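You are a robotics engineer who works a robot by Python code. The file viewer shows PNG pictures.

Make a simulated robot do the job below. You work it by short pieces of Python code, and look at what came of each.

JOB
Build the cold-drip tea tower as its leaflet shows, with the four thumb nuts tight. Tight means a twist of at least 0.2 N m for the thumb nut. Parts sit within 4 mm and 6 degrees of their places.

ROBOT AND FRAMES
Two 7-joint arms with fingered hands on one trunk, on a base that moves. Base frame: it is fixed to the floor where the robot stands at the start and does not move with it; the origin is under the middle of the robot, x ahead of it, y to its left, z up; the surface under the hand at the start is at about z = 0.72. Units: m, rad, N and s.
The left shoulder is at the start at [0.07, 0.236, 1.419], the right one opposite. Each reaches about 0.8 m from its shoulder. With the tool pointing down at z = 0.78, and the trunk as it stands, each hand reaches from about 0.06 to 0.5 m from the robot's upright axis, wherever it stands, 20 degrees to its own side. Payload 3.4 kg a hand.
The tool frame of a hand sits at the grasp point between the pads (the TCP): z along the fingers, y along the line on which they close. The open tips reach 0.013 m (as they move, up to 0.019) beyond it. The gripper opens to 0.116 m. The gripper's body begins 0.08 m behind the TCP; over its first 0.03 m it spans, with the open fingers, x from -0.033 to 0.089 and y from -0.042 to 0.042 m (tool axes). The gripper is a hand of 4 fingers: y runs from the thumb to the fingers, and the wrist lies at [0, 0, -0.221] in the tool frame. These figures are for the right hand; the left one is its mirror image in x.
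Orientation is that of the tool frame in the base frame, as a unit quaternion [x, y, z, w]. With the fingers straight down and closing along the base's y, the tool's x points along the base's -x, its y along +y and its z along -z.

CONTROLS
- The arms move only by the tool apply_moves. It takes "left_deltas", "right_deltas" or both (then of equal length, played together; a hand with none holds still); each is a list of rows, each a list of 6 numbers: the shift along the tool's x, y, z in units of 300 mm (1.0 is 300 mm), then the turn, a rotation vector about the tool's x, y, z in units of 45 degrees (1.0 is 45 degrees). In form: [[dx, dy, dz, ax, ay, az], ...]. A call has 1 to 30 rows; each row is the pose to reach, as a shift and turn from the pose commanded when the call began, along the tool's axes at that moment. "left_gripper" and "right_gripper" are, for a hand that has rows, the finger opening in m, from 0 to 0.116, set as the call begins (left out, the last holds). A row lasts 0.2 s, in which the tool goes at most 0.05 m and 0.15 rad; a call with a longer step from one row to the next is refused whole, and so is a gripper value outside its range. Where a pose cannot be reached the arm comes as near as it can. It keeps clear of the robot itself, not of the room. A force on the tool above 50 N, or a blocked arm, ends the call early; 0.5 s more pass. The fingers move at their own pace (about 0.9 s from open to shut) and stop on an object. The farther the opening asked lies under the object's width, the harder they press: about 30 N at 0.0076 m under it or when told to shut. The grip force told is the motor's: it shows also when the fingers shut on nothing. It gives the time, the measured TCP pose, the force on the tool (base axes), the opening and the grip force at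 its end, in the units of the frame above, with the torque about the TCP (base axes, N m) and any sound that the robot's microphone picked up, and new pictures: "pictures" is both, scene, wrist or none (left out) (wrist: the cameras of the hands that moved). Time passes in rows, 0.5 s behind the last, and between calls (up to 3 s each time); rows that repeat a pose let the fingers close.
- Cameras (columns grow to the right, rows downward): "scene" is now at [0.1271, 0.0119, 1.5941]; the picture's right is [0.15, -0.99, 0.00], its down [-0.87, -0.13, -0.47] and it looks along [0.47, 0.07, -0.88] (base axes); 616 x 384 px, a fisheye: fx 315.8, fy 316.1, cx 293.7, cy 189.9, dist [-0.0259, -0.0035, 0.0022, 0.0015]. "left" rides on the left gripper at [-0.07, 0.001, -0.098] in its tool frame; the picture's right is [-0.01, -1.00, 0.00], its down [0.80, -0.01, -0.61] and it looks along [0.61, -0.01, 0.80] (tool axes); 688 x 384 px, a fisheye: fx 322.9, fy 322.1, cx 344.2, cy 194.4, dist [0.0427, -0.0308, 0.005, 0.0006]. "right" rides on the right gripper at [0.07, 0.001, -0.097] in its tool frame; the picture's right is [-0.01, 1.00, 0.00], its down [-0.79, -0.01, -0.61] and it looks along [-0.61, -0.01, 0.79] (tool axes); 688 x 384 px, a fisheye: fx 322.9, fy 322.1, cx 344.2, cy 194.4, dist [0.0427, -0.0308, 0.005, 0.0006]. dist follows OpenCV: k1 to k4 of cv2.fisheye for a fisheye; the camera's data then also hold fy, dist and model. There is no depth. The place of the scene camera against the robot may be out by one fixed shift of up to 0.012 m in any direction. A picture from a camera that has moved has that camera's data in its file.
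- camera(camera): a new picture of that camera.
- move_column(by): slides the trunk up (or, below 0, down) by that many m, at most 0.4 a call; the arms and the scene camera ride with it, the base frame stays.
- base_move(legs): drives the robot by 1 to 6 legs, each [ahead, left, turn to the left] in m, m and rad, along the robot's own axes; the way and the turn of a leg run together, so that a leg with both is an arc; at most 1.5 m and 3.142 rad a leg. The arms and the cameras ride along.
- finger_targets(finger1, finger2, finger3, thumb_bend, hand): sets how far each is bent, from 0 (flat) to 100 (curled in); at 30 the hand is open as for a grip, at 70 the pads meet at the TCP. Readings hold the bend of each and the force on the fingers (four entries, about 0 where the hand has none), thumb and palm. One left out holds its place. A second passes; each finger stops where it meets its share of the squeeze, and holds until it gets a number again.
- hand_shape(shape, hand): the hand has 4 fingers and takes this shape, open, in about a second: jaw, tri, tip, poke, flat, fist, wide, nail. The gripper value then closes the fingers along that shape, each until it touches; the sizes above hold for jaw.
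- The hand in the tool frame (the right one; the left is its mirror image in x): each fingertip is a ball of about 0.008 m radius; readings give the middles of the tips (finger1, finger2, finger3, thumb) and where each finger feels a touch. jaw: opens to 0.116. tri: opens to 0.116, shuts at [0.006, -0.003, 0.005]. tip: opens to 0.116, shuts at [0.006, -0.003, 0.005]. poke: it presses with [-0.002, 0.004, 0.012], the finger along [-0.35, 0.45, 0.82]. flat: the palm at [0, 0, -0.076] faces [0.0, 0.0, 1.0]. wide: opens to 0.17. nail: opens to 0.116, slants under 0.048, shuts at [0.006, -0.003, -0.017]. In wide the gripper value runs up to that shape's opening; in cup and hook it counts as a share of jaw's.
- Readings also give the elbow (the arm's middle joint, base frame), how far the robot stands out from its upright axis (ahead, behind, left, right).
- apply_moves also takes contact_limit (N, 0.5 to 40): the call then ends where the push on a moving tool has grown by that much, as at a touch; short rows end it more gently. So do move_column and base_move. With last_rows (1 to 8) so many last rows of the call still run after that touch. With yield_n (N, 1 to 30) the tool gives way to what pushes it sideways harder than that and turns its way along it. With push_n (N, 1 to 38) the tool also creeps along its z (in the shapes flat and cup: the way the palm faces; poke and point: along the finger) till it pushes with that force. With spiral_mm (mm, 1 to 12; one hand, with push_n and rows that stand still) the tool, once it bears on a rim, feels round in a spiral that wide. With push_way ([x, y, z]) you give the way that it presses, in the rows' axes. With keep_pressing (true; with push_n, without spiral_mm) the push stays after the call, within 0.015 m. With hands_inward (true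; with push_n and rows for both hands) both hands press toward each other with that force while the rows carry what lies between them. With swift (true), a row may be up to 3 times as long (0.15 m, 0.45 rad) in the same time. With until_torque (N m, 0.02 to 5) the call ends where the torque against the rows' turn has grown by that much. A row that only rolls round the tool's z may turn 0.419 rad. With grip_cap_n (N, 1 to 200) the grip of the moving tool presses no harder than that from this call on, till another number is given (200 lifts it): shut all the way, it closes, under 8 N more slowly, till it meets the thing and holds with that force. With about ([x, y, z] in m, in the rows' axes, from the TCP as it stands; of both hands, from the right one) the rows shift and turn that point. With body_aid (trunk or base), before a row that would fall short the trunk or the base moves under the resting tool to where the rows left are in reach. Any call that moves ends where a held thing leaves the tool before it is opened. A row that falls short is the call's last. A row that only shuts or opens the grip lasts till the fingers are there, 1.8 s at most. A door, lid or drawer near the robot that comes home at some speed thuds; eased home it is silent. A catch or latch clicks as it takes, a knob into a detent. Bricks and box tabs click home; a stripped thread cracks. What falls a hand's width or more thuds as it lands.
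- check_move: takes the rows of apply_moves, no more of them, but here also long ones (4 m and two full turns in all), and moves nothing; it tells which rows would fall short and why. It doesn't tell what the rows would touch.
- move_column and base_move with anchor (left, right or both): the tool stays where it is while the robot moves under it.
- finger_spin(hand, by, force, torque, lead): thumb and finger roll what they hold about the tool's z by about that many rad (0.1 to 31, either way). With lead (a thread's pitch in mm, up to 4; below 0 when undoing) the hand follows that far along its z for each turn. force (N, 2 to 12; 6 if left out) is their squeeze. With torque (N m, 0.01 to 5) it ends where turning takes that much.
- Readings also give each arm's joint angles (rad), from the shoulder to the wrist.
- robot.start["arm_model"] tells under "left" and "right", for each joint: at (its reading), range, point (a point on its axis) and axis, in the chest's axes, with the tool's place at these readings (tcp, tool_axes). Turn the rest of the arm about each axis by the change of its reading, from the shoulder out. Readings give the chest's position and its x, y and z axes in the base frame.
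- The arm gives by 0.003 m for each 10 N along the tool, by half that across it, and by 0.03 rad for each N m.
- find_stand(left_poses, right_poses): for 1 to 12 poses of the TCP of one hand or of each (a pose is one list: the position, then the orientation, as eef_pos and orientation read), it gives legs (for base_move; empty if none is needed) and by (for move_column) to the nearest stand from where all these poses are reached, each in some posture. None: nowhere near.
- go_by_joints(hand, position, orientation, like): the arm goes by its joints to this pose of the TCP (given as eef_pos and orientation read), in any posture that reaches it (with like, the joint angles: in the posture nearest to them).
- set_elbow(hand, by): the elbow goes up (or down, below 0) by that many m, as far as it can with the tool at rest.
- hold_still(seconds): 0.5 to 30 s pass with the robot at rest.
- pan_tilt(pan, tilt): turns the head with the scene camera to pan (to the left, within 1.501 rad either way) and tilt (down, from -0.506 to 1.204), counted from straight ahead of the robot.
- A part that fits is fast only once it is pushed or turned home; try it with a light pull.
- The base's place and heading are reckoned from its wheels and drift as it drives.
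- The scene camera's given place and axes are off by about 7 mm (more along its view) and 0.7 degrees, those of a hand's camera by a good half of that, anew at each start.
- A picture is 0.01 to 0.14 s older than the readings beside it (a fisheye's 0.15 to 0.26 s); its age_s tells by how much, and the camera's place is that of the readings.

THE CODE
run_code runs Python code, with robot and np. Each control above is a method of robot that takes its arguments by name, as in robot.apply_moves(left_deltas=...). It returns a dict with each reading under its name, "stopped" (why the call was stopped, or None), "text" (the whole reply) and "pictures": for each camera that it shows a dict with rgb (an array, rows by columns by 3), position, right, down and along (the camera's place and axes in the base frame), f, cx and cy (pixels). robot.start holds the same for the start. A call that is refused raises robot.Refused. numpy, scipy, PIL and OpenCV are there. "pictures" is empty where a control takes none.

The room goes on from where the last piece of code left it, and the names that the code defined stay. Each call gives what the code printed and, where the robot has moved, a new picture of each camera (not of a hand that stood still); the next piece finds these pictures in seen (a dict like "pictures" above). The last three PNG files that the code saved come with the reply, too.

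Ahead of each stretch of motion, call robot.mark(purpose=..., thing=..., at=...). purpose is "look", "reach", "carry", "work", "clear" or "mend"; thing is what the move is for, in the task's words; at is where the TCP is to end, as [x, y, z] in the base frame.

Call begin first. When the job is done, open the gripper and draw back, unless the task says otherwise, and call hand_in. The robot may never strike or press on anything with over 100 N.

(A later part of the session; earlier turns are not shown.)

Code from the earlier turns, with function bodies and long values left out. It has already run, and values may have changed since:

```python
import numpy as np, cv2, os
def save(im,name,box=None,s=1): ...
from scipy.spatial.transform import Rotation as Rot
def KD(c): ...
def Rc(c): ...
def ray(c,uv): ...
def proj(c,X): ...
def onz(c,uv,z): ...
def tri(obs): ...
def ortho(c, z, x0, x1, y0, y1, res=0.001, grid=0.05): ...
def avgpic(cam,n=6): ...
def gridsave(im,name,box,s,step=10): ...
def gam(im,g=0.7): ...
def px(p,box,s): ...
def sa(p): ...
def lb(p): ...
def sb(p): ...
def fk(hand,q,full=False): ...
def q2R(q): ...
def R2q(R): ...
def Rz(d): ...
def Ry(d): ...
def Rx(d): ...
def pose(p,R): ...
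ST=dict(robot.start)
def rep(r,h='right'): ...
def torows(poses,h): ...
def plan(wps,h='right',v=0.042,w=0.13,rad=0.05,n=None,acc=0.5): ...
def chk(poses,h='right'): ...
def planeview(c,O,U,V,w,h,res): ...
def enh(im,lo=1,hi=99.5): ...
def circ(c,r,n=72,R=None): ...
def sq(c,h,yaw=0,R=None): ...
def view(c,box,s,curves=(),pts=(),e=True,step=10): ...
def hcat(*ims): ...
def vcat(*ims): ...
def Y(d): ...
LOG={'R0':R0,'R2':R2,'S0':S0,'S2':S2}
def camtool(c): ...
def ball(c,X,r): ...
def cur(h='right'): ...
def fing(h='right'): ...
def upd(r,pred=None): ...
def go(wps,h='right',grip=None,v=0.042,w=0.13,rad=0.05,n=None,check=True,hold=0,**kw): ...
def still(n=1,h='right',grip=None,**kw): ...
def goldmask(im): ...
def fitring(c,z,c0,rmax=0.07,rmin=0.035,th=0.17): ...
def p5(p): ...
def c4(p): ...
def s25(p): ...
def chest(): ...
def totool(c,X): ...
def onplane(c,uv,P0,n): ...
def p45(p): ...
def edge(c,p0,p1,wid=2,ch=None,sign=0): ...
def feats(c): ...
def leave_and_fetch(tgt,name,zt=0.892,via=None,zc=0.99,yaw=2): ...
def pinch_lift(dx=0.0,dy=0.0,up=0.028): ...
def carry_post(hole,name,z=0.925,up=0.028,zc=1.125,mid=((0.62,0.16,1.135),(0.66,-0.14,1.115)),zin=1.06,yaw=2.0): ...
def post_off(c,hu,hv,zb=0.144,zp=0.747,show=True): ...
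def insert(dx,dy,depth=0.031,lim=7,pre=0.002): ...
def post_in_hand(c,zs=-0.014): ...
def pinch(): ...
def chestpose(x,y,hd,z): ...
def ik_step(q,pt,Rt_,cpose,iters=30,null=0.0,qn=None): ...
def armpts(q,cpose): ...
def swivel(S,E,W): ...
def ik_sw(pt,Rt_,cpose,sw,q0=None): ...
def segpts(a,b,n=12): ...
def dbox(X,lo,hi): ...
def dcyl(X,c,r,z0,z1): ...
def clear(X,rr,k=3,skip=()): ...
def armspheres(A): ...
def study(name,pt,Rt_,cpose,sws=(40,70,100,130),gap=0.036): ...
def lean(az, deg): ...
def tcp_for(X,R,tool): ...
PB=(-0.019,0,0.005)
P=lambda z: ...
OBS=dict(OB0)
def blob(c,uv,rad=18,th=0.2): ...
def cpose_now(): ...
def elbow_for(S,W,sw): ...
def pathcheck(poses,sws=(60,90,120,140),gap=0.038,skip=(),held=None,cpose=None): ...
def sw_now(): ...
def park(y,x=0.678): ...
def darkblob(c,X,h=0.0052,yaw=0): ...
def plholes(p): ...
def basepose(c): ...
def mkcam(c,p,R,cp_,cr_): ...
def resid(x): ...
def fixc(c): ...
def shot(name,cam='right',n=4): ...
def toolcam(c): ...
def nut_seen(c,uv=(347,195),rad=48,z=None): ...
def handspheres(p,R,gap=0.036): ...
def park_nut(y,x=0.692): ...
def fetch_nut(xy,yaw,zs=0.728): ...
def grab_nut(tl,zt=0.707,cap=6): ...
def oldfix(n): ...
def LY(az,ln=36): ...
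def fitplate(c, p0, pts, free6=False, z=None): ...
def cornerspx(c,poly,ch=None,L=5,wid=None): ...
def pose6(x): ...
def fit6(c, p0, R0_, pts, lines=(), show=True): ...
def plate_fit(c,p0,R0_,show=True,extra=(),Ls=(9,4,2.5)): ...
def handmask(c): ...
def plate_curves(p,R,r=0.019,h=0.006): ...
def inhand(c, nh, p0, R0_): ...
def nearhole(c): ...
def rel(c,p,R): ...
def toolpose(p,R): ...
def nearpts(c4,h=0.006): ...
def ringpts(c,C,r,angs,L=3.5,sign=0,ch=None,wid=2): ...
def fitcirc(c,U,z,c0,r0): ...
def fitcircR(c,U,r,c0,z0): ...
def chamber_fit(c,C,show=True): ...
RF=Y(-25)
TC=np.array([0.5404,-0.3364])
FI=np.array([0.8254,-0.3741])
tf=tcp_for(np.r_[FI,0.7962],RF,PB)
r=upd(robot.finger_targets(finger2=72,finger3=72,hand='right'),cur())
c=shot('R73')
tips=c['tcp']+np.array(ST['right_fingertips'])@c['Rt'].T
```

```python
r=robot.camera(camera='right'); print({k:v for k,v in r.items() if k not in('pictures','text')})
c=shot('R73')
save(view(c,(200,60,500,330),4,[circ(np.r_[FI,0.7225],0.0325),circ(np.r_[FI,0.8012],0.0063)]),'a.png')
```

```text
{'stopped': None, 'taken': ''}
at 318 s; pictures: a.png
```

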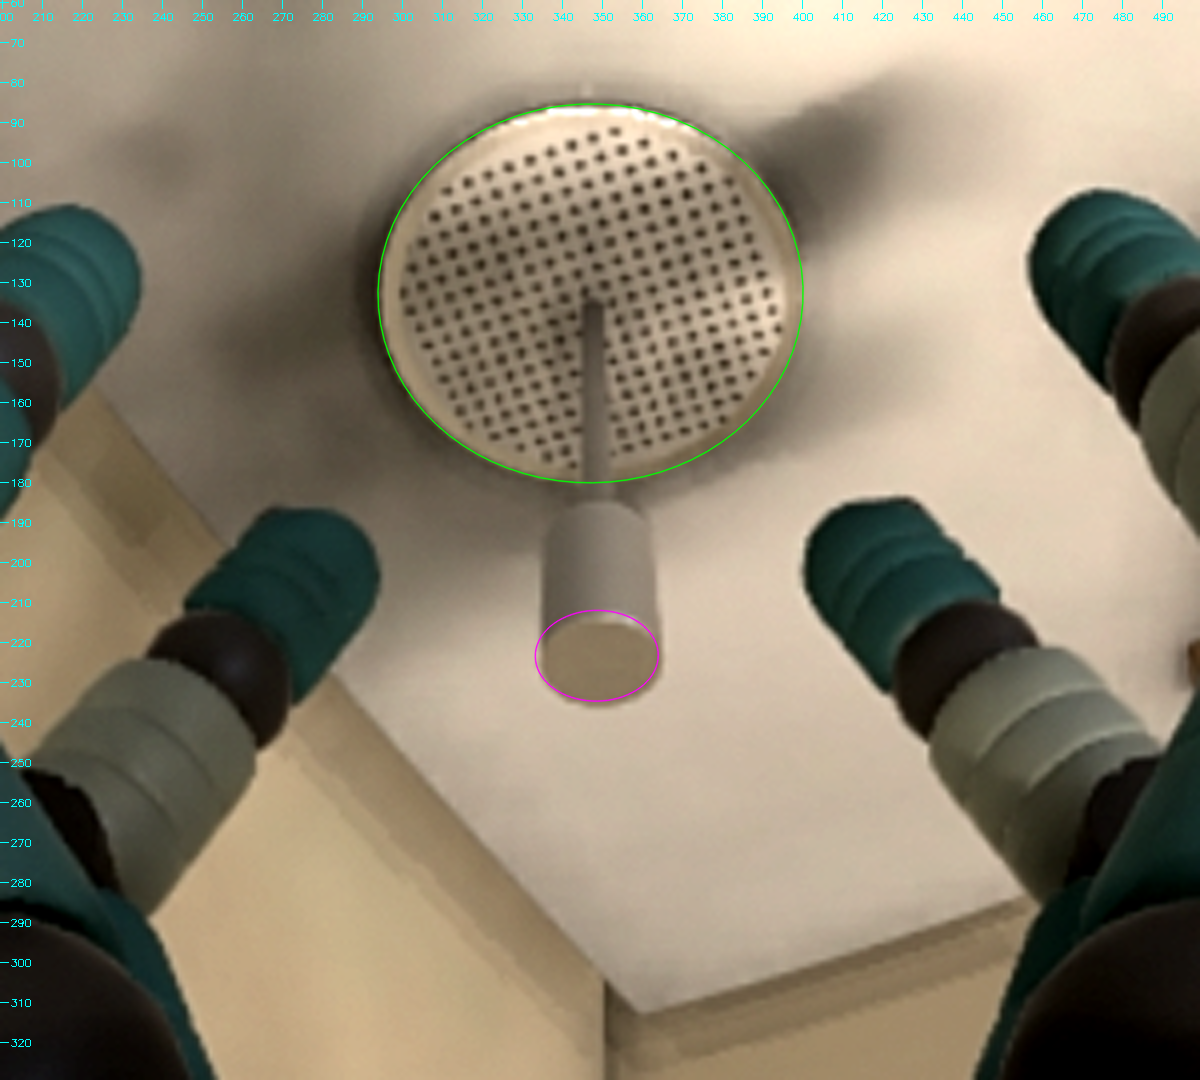

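```python
r=upd(robot.finger_targets(finger2=72,finger3=72,hand='right'),cur()); fing(); rep(r); print(r['text'][:300])
c=shot('R73')
tips=c['tcp']+np.array(ST['right_fingertips'])@c['Rt'].T
save(view(c,(200,60,500,330),4,[circ(np.r_[FI,0.7225],0.0325),circ(np.r_[FI,0.8012],0.0063)],pts=list(tips)),'a.png')
```

```text
{'right_finger_gap': 0.086, 'right_shape': 'fingers', 'right_bend': [41.0, 67.0, 66.0, 41.0], 'right_finger forces': [0.0, 2.0, 1.7, 0.1, 0.0, 0.0], 'right_fingertips': [[0.019, 0.051, 0.0056], [-0.0193, 0.012, 0.0049], [-0.0188, -0.0136, 0.0047], [0.0185, -0.0511, 0.0043]], 'right_touch': [None, [-0.0203, 0.005, 0.0053], [-0.0203, -0.0062, 0.0048], None]}
stopped None | p [ 0.807  -0.366   0.8009] rv [  0.1   0.1 -25. ] F [-0.8, 0.6, -0.1] T [0.04, 0.01, -0.02] gap 0.086 grip 2.0 elbow [0.5554, -0.2932, 1.1783] t 319.9
clock: 319.9
left_eef_pos: [0.2636, 0.5655, 0.9201]
left_orientation: [-0.192, 0.981, 0.001, 0.0]
left_wrist_force: [0.3, 0.0, 0.4]
left_mean force: [0.05, 0.17, -0.13]
left_ft_torque: [0.01, 0.02, -0.02]
left_finger_gap: 0.1161
left_grip_force: 0.0
left_shape: jaw
left_bend: [30.0, 30.0, 30.0, 30.0
at 320 s; pictures: scene, a.png
```

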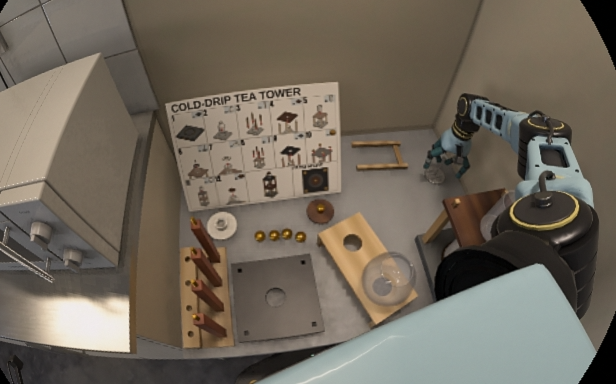

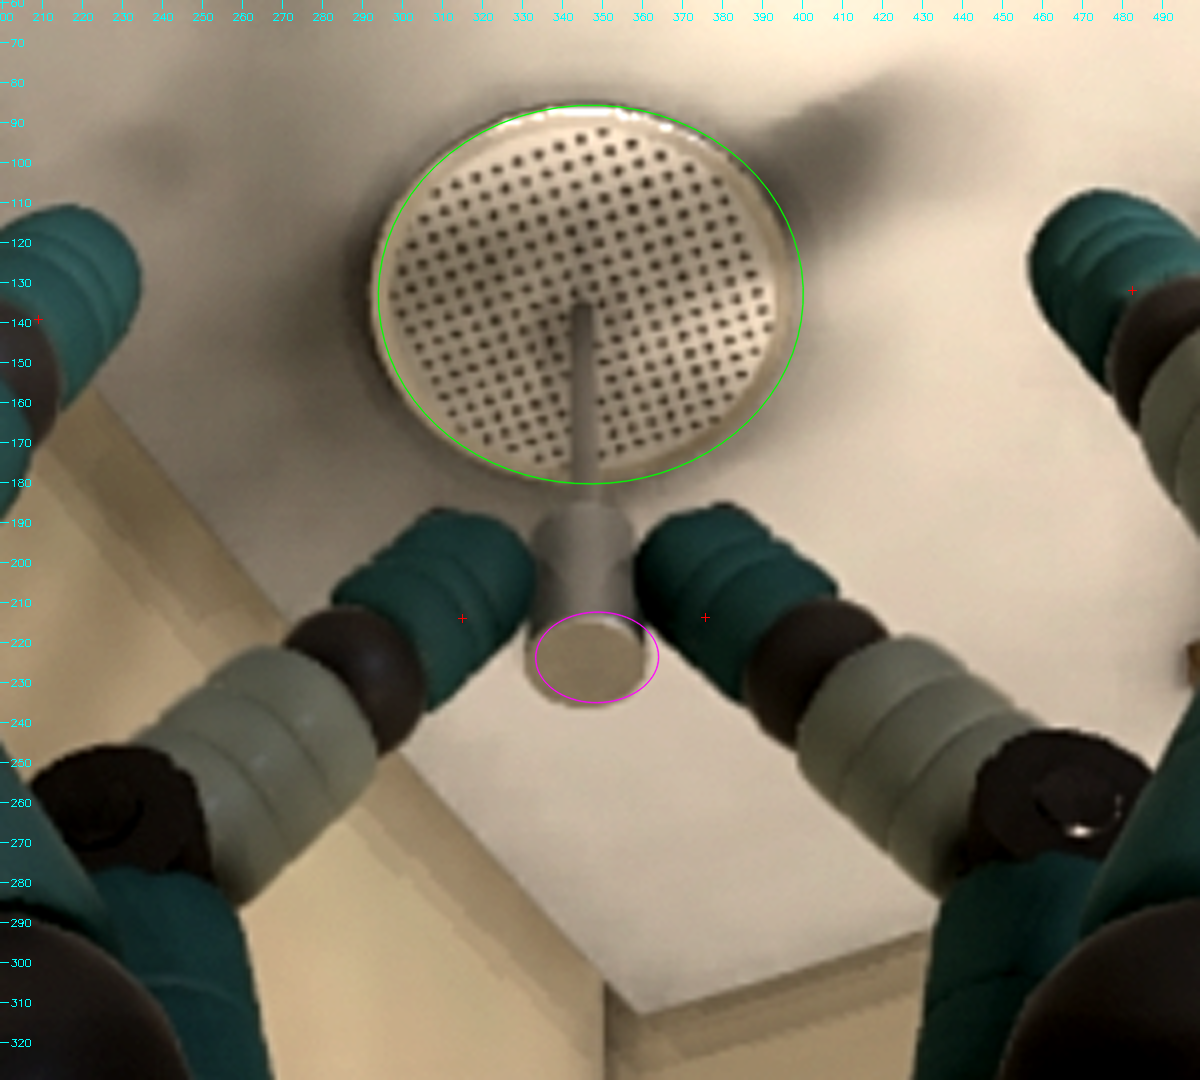

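```python
p,R=cur()
robot.mark(purpose='carry',thing='steel filter',at=[float(x) for x in tcp_for(np.r_[TC,1.006],Y(2),PB)])
r=go([(p+[0,0,0.015],R)],v=0.008,grip_cap_n=30,hold=2); fing(); print(ST['right_mean force'])
c=shot('R74')
def filt(c,show=True):
    # disc top circle (R 0.0325) from its outline; returns disc centre in base and tool frames
    C=c['tcp']+c['Rt']@FT
    for L in (5,2.5):
        U=ringpts(c,C,0.0325,np.degrees(np.arctan2(c['Rt'][1,0],c['Rt'][0,0]))+np.arange(-130,131,6),L,0)
        zz=(c['tcp']+c['Rt']@FT)[2]; x,e=fitcirc(c,U,zz,C[:2],0.0325); C=np.r_[x[:2],zz]
    if show: print('disc',x,e,'tool',totool(c,C)[0])
    return C
FT=np.array([-0.0203,-0.0007,0.0785]); C=filt(c)
save(view(c,(260,60,440,260),4,[circ(C,0.0325),circ(c['tcp']+c['Rt']@[-0.0203,-0.0007,0],0.0063)]),'a.png')
```

```text
stopped stopped in row 4 (right hand): the held thing left the tool; the commanded pose is now the measured one | p [ 0.8085 -0.3671  0.8102] rv [  0.1   0.1 -25. ] F [-0.6, 0.3, -0.1] T [0.0, 0.01, -0.04] gap 0.086 grip 0.1 elbow [0.556, -0.3, 1.1841] t 321.1
{'right_finger_gap': 0.086, 'right_shape': 'fingers', 'right_bend': [41.0, 71.0, 70.0, 41.0], 'right_finger forces': [0.0, 0.1, 0.1, 0.0, 0.1, 0.0], 'right_fingertips': [[0.019, 0.051, 0.0056], [-0.0187, 0.0073, 0.0028], [-0.0195, -0.0088, 0.0041], [0.0185, -0.0511, 0.0043]], 'right_touch': [None, [-0.0203, 0.005, 0.0053], [-0.0203, -0.0062, 0.0048], None]}
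[0.0, 0.01, -0.27]
disc [ 0.8261 -0.3754  0.032 ] 0.0003603829537322384 tool [-0.0196 -0.0003  0.0785]
at 321 s; pictures: scene, right, a.png
```

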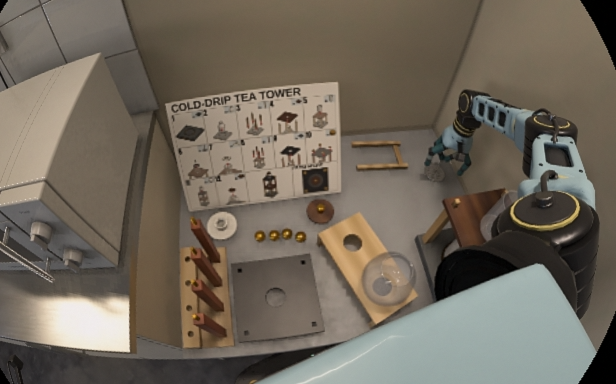

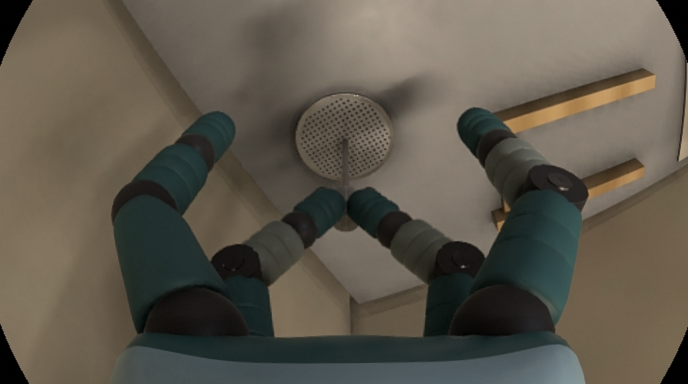

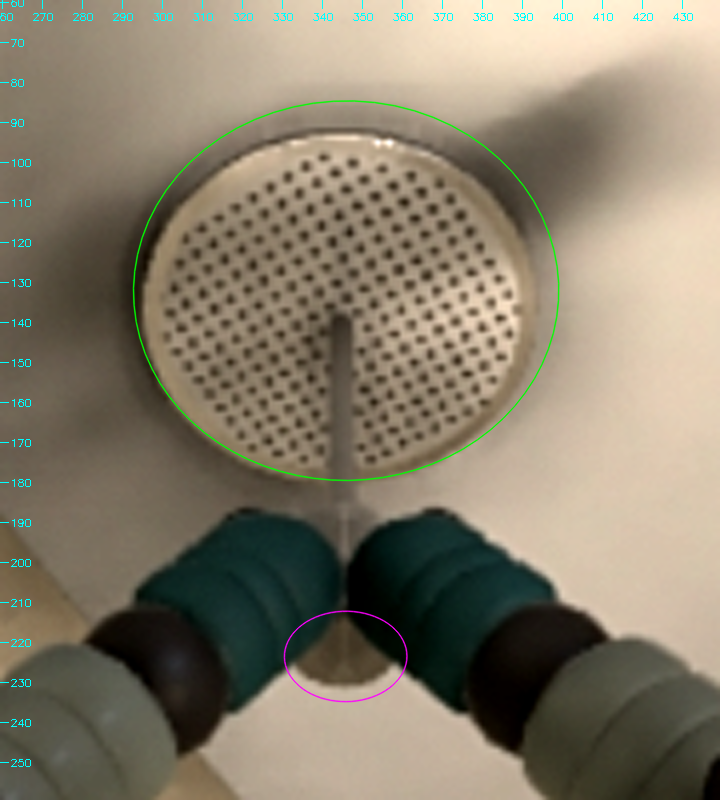

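```python
c=shot('R74',n=8)
C=onz(c,[(343.8,139)],0.7225)[0]
for L in (4,2.5):
    U=ringpts(c,C,0.0325,np.degrees(np.arctan2(c['Rt'][1,0],c['Rt'][0,0]))+np.arange(-120,121,6),L,-1); x,e=fitcirc(c,U,0.7225,C[:2],0.0325); C=np.r_[x[:2],0.7225]
print(x,e,totool(c,C),onz(c,[(345,139.5)],0.7225))
for n in ('R71','R72','R73'):
    cc=LOG[n]; C2=np.r_[FI,0.7225]
    for L in (4,2.5):
        U=ringpts(cc,C2,0.0325,np.degrees(np.arctan2(cc['Rt'][1,0],cc['Rt'][0,0]))+np.arange(-120,121,6),L,-1); x2,e=fitcirc(cc,U,0.7225,C2[:2],0.0325); C2=np.r_[x2[:2],0.7225]
    print(n,x2,e,totool(cc,C2))
save(view(c,(260,60,440,260),5,[circ(C,x[2]),circ(np.r_[C[:2],0.8012],0.0063)]),'a.png')
```

```text
[ 0.832  -0.3797  0.0316] 0.00018696408999172714 [[-0.0268 -0.0016  0.0877]] [[ 0.8324 -0.3792  0.7225]]
R71 [ 0.8258 -0.3725  0.032 ] 0.00018118863501927207 [[-0.0173 -0.0017  0.1072]]
R72 [ 0.8244 -0.3727  0.0316] 0.00010960742054256373 [[-0.0183  0.0009  0.0785]]
R73 [ 0.8244 -0.3744  0.0318] 0.0001519396981011084 [[-0.0194 -0.0003  0.0783]]
at 321 s; pictures: a.png
```

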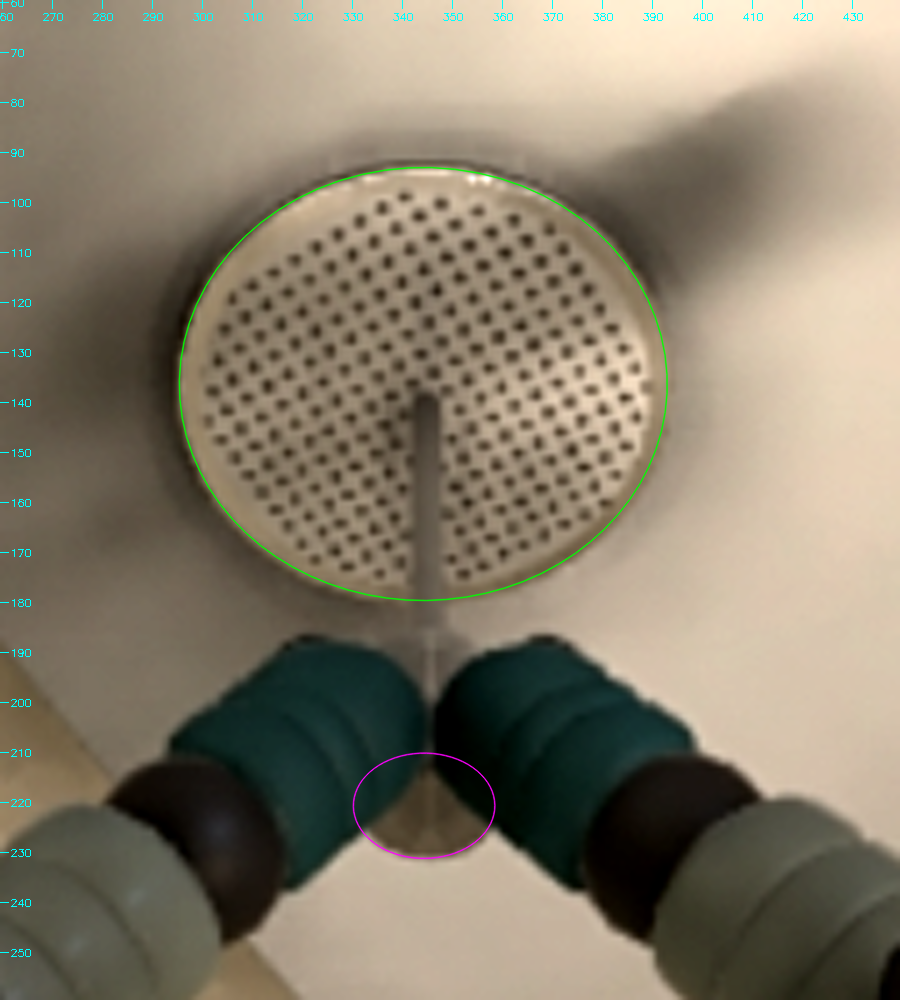

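```python
FI=x[:2].copy(); tf=tcp_for(np.r_[FI,0.7945],RF,PB)
robot.mark(purpose='mend',thing='steel filter',at=[float(a_) for a_ in tf])
r=upd(robot.finger_targets(finger2=58,finger3=58,hand='right'),cur()); fing()
p,R=cur(); d=R@np.array([-0.0268+0.0188,-0.0012,0])
r=go([((p[0]+d[0],p[1]+d[1],p[2]-0.003),R),((p[0]+d[0],p[1]+d[1],0.7995),R)],v=0.006,rad=0.003,grip_cap_n=12)
def disc_on(c,C,z,show=True):
    for L in (5,2.5,2):
        U=ringpts(c,np.r_[C[:2],z],0.0318,np.degrees(np.arctan2(c['Rt'][1,0],c['Rt'][0,0]))+np.arange(-120,121,6),L,-1); x,e=fitcirc(c,U,z,C[:2],0.032); C=np.r_[x[:2],z]
    if show: print('disc',x,e,'tool',totool(c,C))
    return C
c=shot('R75',n=8); C=disc_on(c,FI,0.7225); sw_now(); fing()
tips=c['tcp']+np.array(ST['right_fingertips'])@c['Rt'].T
save(view(c,(260,60,440,260),5,[circ(C,0.0318),circ(np.r_[C[:2],0.8012],0.0063)],pts=list(tips)),'a.png')
```

```text
{'right_finger_gap': 0.086, 'right_shape': 'fingers', 'right_bend': [41.0, 58.0, 57.0, 41.0], 'right_finger forces': [0.1, 0.0, 0.0, 0.0, 0.0, 0.1], 'right_fingertips': [[0.019, 0.051, 0.0056], [-0.0192, 0.026, 0.0051], [-0.0193, -0.0267, 0.0038], [0.0185, -0.0511, 0.0043]], 'right_touch': [None, [-0.0203, 0.005, 0.0053], [-0.0203, -0.0062, 0.0048], None]}
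stopped None | p [ 0.8145 -0.3714  0.7997] rv [  0.1   0.1 -25. ] F [0.6, 0.3, 0.2] T [0.0, 0.01, -0.04] gap 0.086 grip 0.1 elbow [0.5635, -0.2815, 1.1711] t 323.7
disc [ 0.8331 -0.3805  0.0321] 0.0001448279234885011 tool [[-0.0208 -0.0006  0.0771]]
swivel 112 d 0.564 arm wall 0.058 chamber 0.072 shelf 0.132 [0.752, 1.178, -1.299, 0.665, 1.801, -1.038, -1.368]
{'right_finger_gap': 0.086, 'right_shape': 'fingers', 'right_bend': [41.0, 57.0, 57.0, 41.0], 'right_finger forces': [0.0, 0.0, 0.1, 0.1, 0.0, 0.1], 'right_fingertips': [[0.019, 0.051, 0.0056], [-0.0187, 0.0272, 0.006], [-0.0193, -0.0267, 0.0038], [0.0185, -0.0511, 0.0043]], 'right_touch': [None, [-0.0203, 0.005, 0.0053], [-0.0203, -0.0062, 0.0048], None]}
at 324 s; pictures: scene, right, a.png
```

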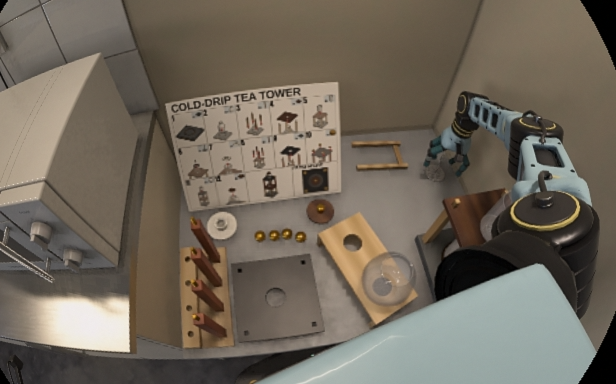

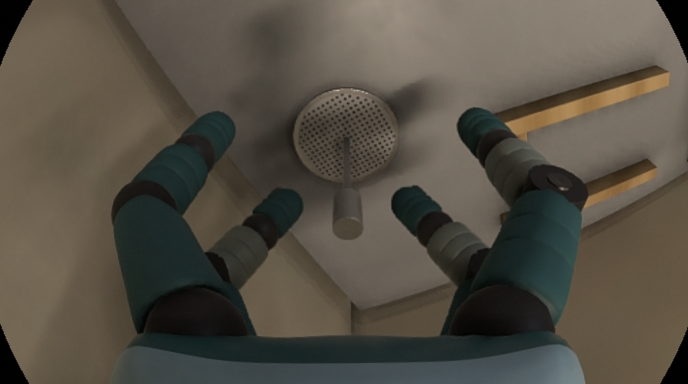

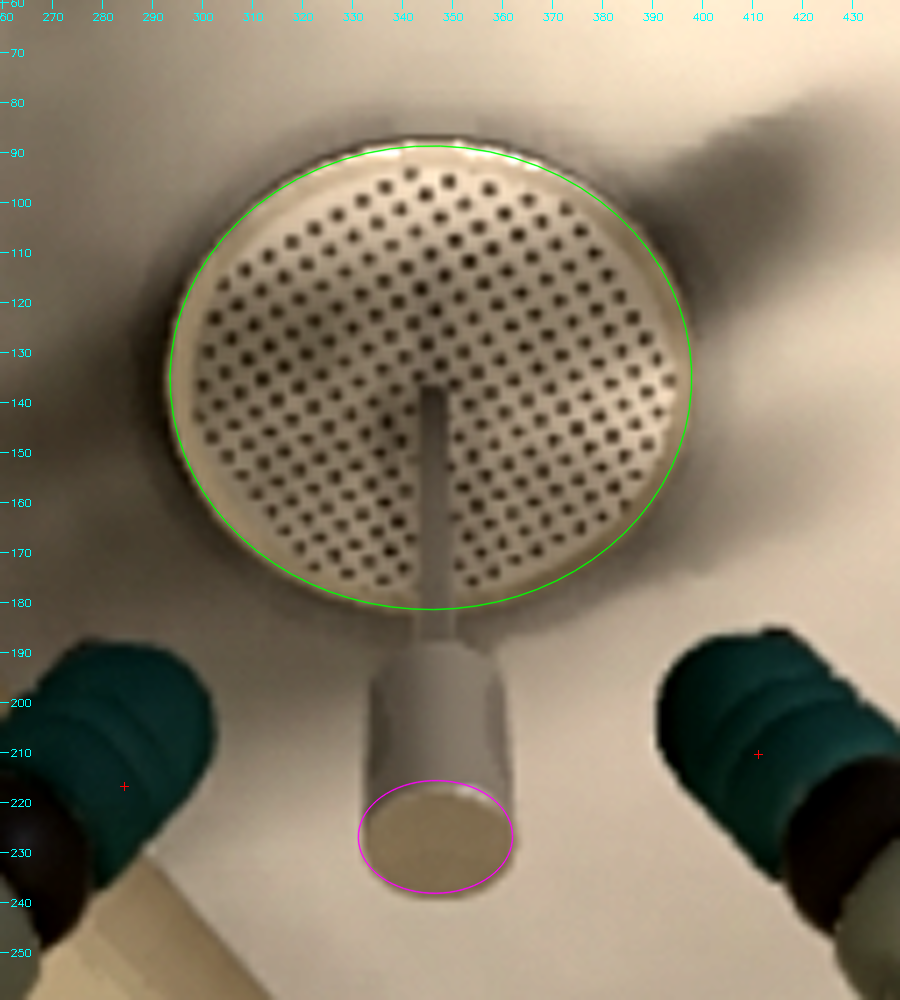

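```python
p,R=cur(); d=R@np.array([-0.0031,-0.0003,0])
r=go([(p+d,R)],v=0.004)
c=shot('R76',n=8); C=disc_on(c,C,0.7225); tl=totool(c,C)[0]
if abs(tl[0]+0.0177)<0.0008:
    r=upd(robot.finger_targets(finger2=70,finger3=70,hand='right'),cur()); fing()
    c=shot('R77',n=8); C=disc_on(c,C,0.7225)
tips=c['tcp']+np.array(ST['right_fingertips'])@c['Rt'].T
save(view(c,(260,60,440,260),5,[circ(C,0.0318),circ(np.r_[C[:2],0.8012],0.0063)],pts=list(tips)),'a.png')
```

```text
stopped None | p [ 0.8168 -0.3721  0.7999] rv [  0.1   0.1 -25. ] F [0.7, 0.1, -0.6] T [-0.01, -0.01, 0.0] gap 0.086 grip 0.1 elbow [0.5646, -0.2787, 1.1681] t 324.6
disc [ 0.8337 -0.3799  0.032 ] 0.0002675090243437067 tool [[-0.0187 -0.0001  0.0774]]
at 325 s; pictures: scene, a.png
```

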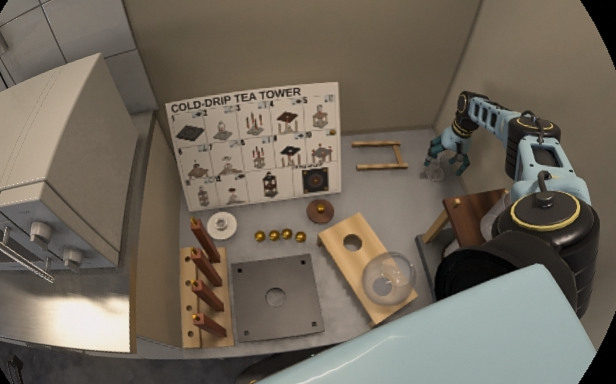

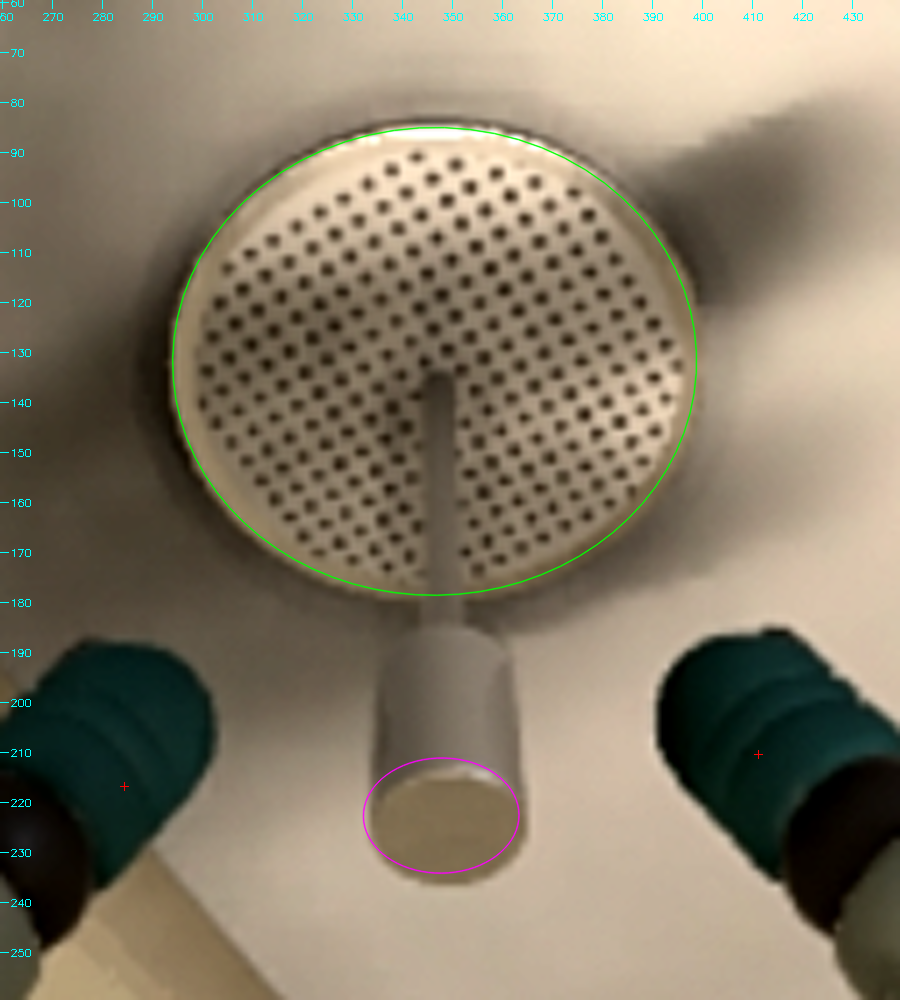

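```python
p,R=cur(); d=R@np.array([-0.0014,0.0001,0])
r=go([(p+d,R)],v=0.004)
c=shot('R76b',n=8); C=disc_on(c,C,0.7225); tl=totool(c,C)[0]
if abs(tl[0]+0.0175)<0.0008:
    r=upd(robot.finger_targets(finger2=70,finger3=70,hand='right'),cur()); fing()
    c=shot('R77',n=8); C=disc_on(c,C,0.7225)
tips=c['tcp']+np.array(ST['right_fingertips'])@c['Rt'].T
save(view(c,(260,60,440,260),5,[circ(C,0.0318),circ(np.r_[C[:2],0.8012],0.0063)],pts=list(tips)),'a.png')
```

```text
stopped None | p [ 0.8179 -0.3725  0.7999] rv [  0.1   0.1 -25. ] F [0.0, 0.1, -0.7] T [0.0, -0.02, -0.01] gap 0.086 grip 0.1 elbow [0.5664, -0.2772, 1.1669] t 325.1
disc [ 0.8341 -0.3801  0.032 ] 0.00021882499518561388 tool [[-0.018  -0.0002  0.0774]]
{'right_finger_gap': 0.086, 'right_shape': 'fingers', 'right_bend': [41.0, 67.0, 66.0, 41.0], 'right_finger forces': [0.0, 3.0, 2.8, 0.0, 0.0, 0.0], 'right_fingertips': [[0.019, 0.051, 0.0056], [-0.0194, 0.0118, 0.0053], [-0.0193, -0.0135, 0.0066], [0.0185, -0.0511, 0.0043]], 'right_touch': [None, [-0.0196, 0.0053, 0.0061], [-0.0175, -0.0067, 0.0057], None]}
disc [ 0.8327 -0.3806  0.0321] 0.0001967845996113382 tool [[-0.0169 -0.0012  0.0775]]
at 327 s; pictures: scene, a.png
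```

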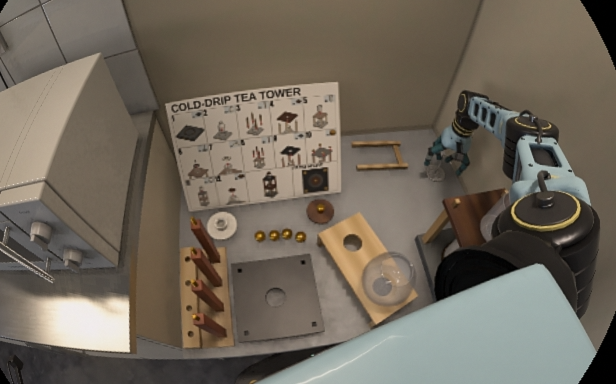

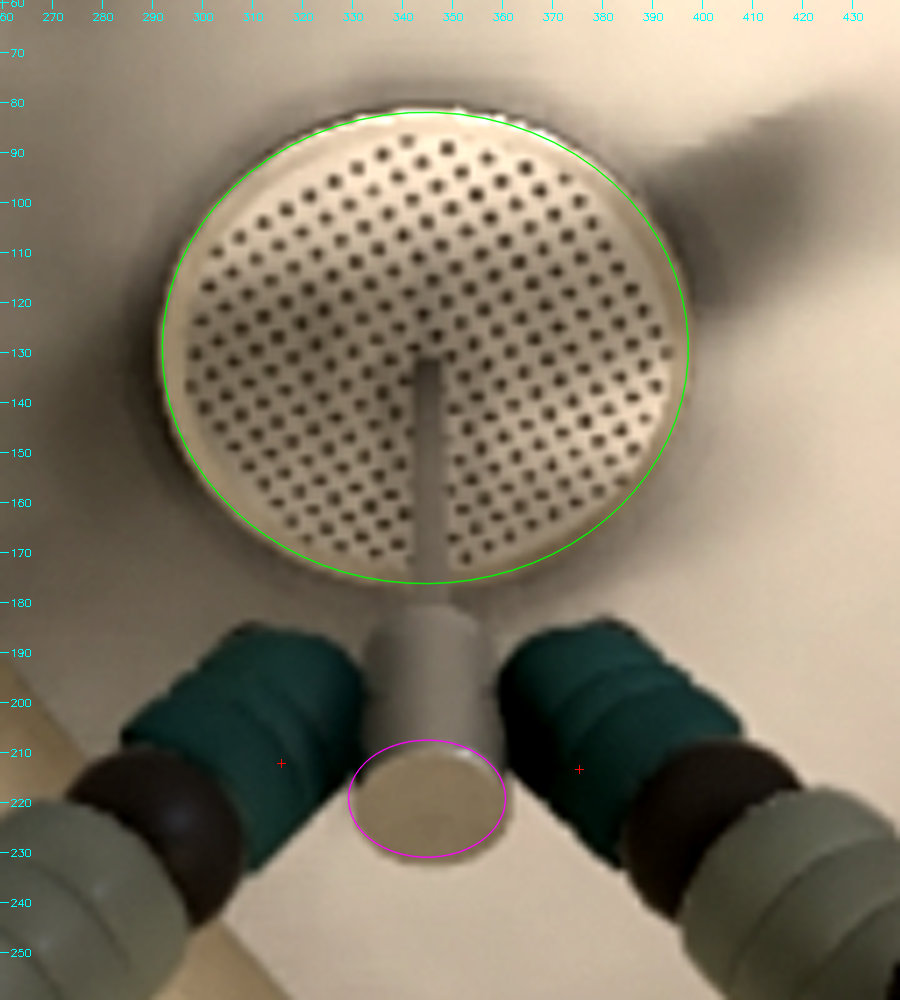

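```python
p,R=cur()
robot.mark(purpose='carry',thing='steel filter',at=[float(a_) for a_ in tcp_for(np.r_[TC,1.006],Y(2),PB)])
r=go([(p+[0,0,0.015],R)],v=0.006,hold=2); fing(); print(ST['right_mean force'])
c=shot('R78',n=8); C=disc_on(c,c['tcp']+c['Rt']@[-0.0169,-0.0012,0.0775],c['tcp'][2]-0.0775)
save(hcat(view(LOG['R77'],(280,60,410,260),5),view(c,(280,60,410,260),5)),'a.png')
```

```text
stopped None | p [ 0.8178 -0.3721  0.8148] rv [  0.1   0.1 -25. ] F [0.4, -0.3, -2.0] T [0.04, 0.0, -0.01] gap 0.086 grip 3.0 elbow [0.5598, -0.2862, 1.1803] t 328.4
{'right_finger_gap': 0.086, 'right_shape': 'fingers', 'right_bend': [41.0, 68.0, 65.0, 41.0], 'right_finger forces': [0.1, 3.2, 3.3, 0.0, 0.1, 0.0], 'right_fingertips': [[0.019, 0.051, 0.0056], [-0.0192, 0.0115, 0.0063], [-0.0187, -0.0134, 0.007], [0.0185, -0.0511, 0.0043]], 'right_touch': [None, [-0.0199, 0.0047, 0.0064], [-0.0177, -0.0077, 0.0062], None]}
[0.48, 0.02, -0.4]
disc [ 0.8333 -0.3772  0.0316] 0.00015641379630356583 tool [[-0.0163  0.0017  0.0775]]
at 328 s; pictures: scene, right, a.png
```

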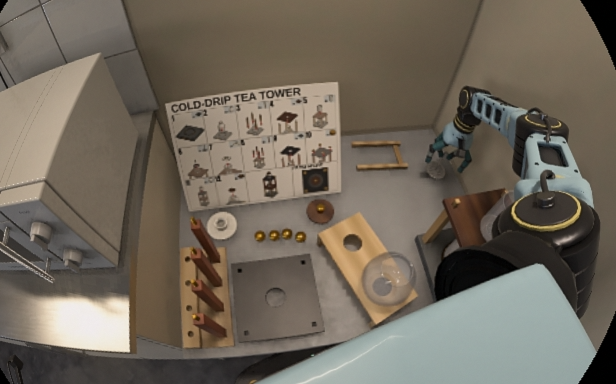

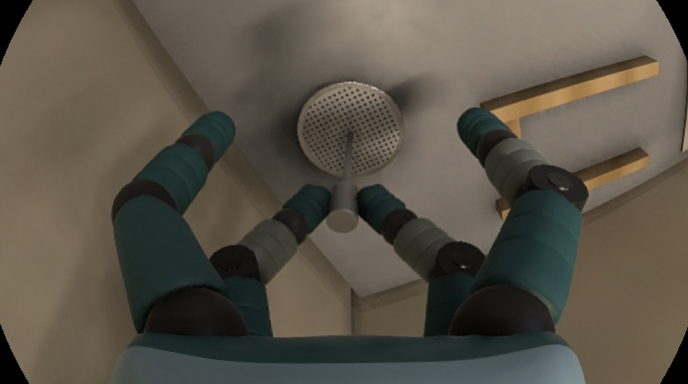

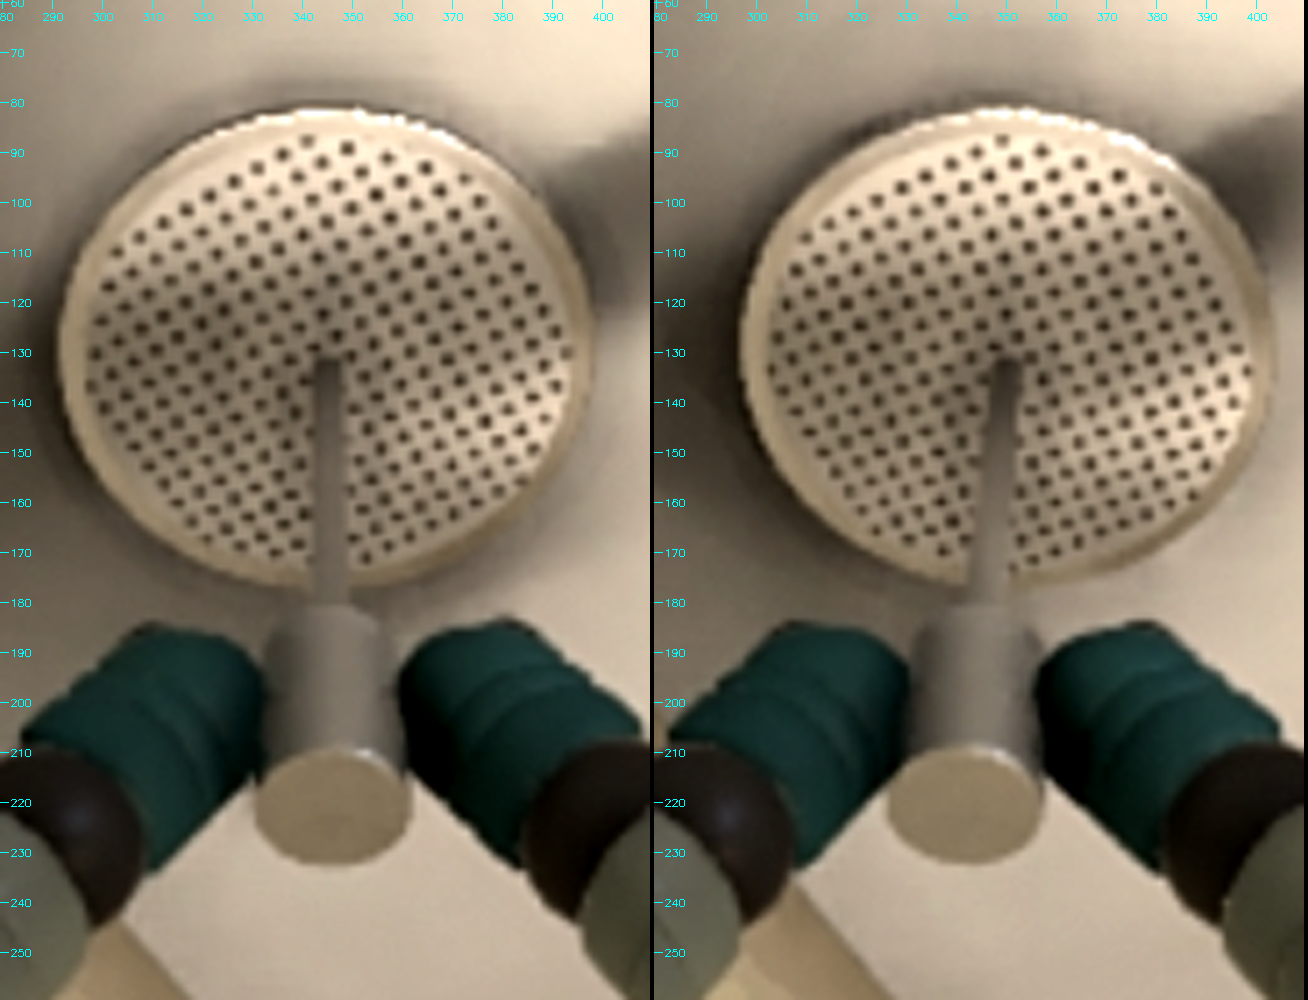

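```python
r=upd(robot.move_column(by=0.168)); rep(r); fing(); print(chest()[0])
c=shot('R79',n=4); C=disc_on(c,c['tcp']+c['Rt']@[-0.0163,0.0017,0.0775],c['tcp'][2]-0.0775)
save(hcat(view(LOG['R78'],(280,60,410,260),4),view(c,(280,60,410,260),4)),'a.png')
OBS.pop('filter',None)
DT=totool(c,C)[0]
for yw in (-25,15):
    t=tcp_for(np.r_[TC,1.0295],Y(yw),DT)
    wps=[((0.76,-0.36,1.11),Y(-20)),((0.62,-0.345,1.125),Y(yw*0.7-6)),((t[0],t[1],1.12),Y(yw)),(t,Y(yw))]
    ps=plan(wps,rad=[0.08,0.05,0.012],v=0.032); pathcheck(ps,sws=(110,150),gap=0.084,held=(np.array([[-0.0165,0,0.078]]),np.array([0.003])))
```

```text
stopped None | p [ 0.8173 -0.3723  0.9832] rv [  0.2   0.1 -25.1] F [0.4, 0.0, -1.4] T [-0.01, 0.01, 0.05] gap 0.086 grip 2.9 elbow [0.56, -0.2902, 1.3467] t 331.1
{'right_finger_gap': 0.086, 'right_shape': 'fingers', 'right_bend': [41.0, 68.0, 65.0, 41.0], 'right_finger forces': [0.0, 3.2, 3.3, 0.0, 0.0, 0.0], 'right_fingertips': [[0.019, 0.051, 0.0056], [-0.0192, 0.0115, 0.0063], [-0.0187, -0.0134, 0.007], [0.0185, -0.0511, 0.0043]], 'right_touch': [None, [-0.0193, 0.005, 0.0063], [-0.0186, -0.0088, 0.0053], None]}
[0.2316 0.0992 1.4257]
disc [ 0.8328 -0.3784  0.0316] 0.0006091879924231998 tool [[-0.0167  0.0008  0.0775]]
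hand: wall 0.026 chamber 0.074 shelf 0.144 postFR 0.151
held: chamber 0.006 wall 0.089 shelf 0.107 postFR 0.120
 arm 110 wall 0.059 back 0.168 chamber 0.236
 arm 150 wall 0.059 back 0.168 chamber 0.255
 d 0.289..0.553 14 rows every row is in reach
hand: wall 0.026 chamber 0.074 shelf 0.144 postFR 0.151
held: chamber 0.006 wall 0.089 shelf 0.107 postFR 0.123
 arm 110 wall 0.059 back 0.168 chamber 0.236
 arm 150 wall 0.059 back 0.168 chamber 0.255
 d 0.298..0.553 14 rows every row is in reach
at 331 s; pictures: scene, right, left, a.png
```

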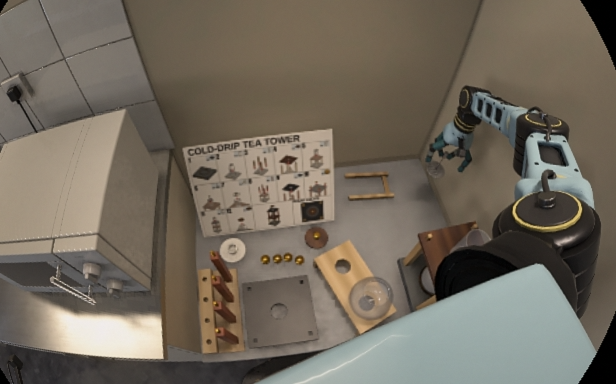

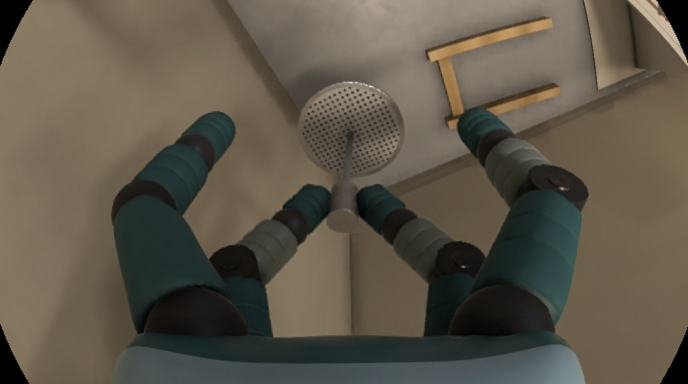

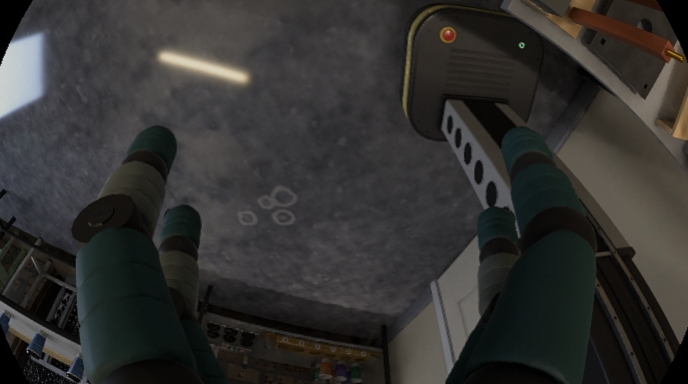

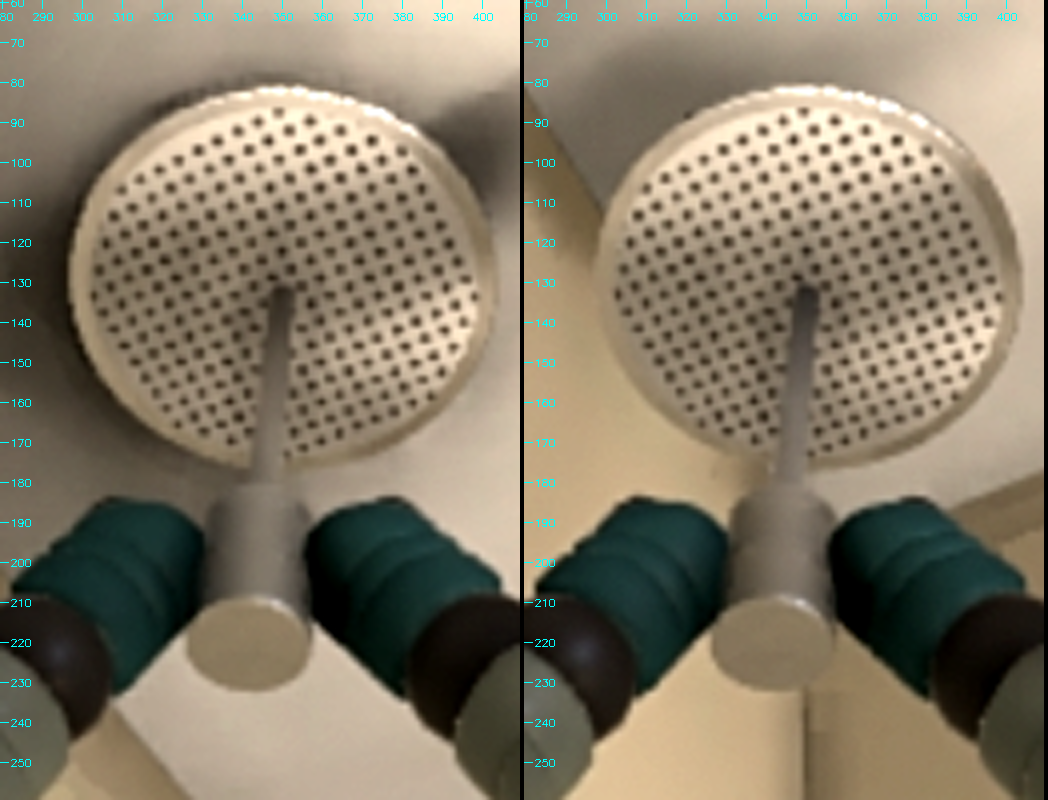

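```python
DT=np.array([-0.0163,0.0017,0.0775]); RX=Rot.from_euler('x',2.8,degrees=True).as_matrix(); RC=Y(12)@RX
t=tcp_for(np.r_[TC,1.031],RC,DT)
wps=[((0.76,-0.36,1.11),Y(-20)),((0.62,-0.345,1.128),Y(3)@RX),((t[0],t[1],1.122),RC),(t,RC)]
r=go(wps,rad=[0.08,0.05,0.012],v=0.03); fing(); sw_now()
c=shot('R80',n=8); Cd=c['tcp']+c['Rt']@DT
save(hcat(view(c,(270,50,430,260),4.5,[circ(Cd,0.0318),circ(np.r_[TC,1.0204],0.0378),circ(np.r_[TC,1.0204],0.0342)]),view(c,(270,50,430,260),4.5)),'a.png')
```

```text
stopped None | p [ 0.5238 -0.3375  1.1083] rv [-2.9 -0.3 12.1] F [0.7, -0.8, -1.2] T [-0.02, 0.02, 0.0] gap 0.086 grip 2.4 elbow [0.3241, -0.326, 1.5617] t 334.6
{'right_finger_gap': 0.086, 'right_shape': 'fingers', 'right_bend': [41.0, 68.0, 65.0, 41.0], 'right_finger forces': [0.1, 3.3, 3.2, 0.1, 0.0, 0.1], 'right_fingertips': [[0.019, 0.051, 0.0056], [-0.0188, 0.0107, 0.0056], [-0.0187, -0.0134, 0.007], [0.0185, -0.0511, 0.0043]], 'right_touch': [None, [-0.0183, 0.0039, 0.0062], [-0.0181, -0.0077, 0.0058], None]}
swivel 137 d 0.287 arm wall 0.102 chamber 0.270 postNL 0.361 [0.796, 2.464, -1.73, 2.311, 1.538, -0.688, -1.56]
at 335 s; pictures: scene, right, a.png
```

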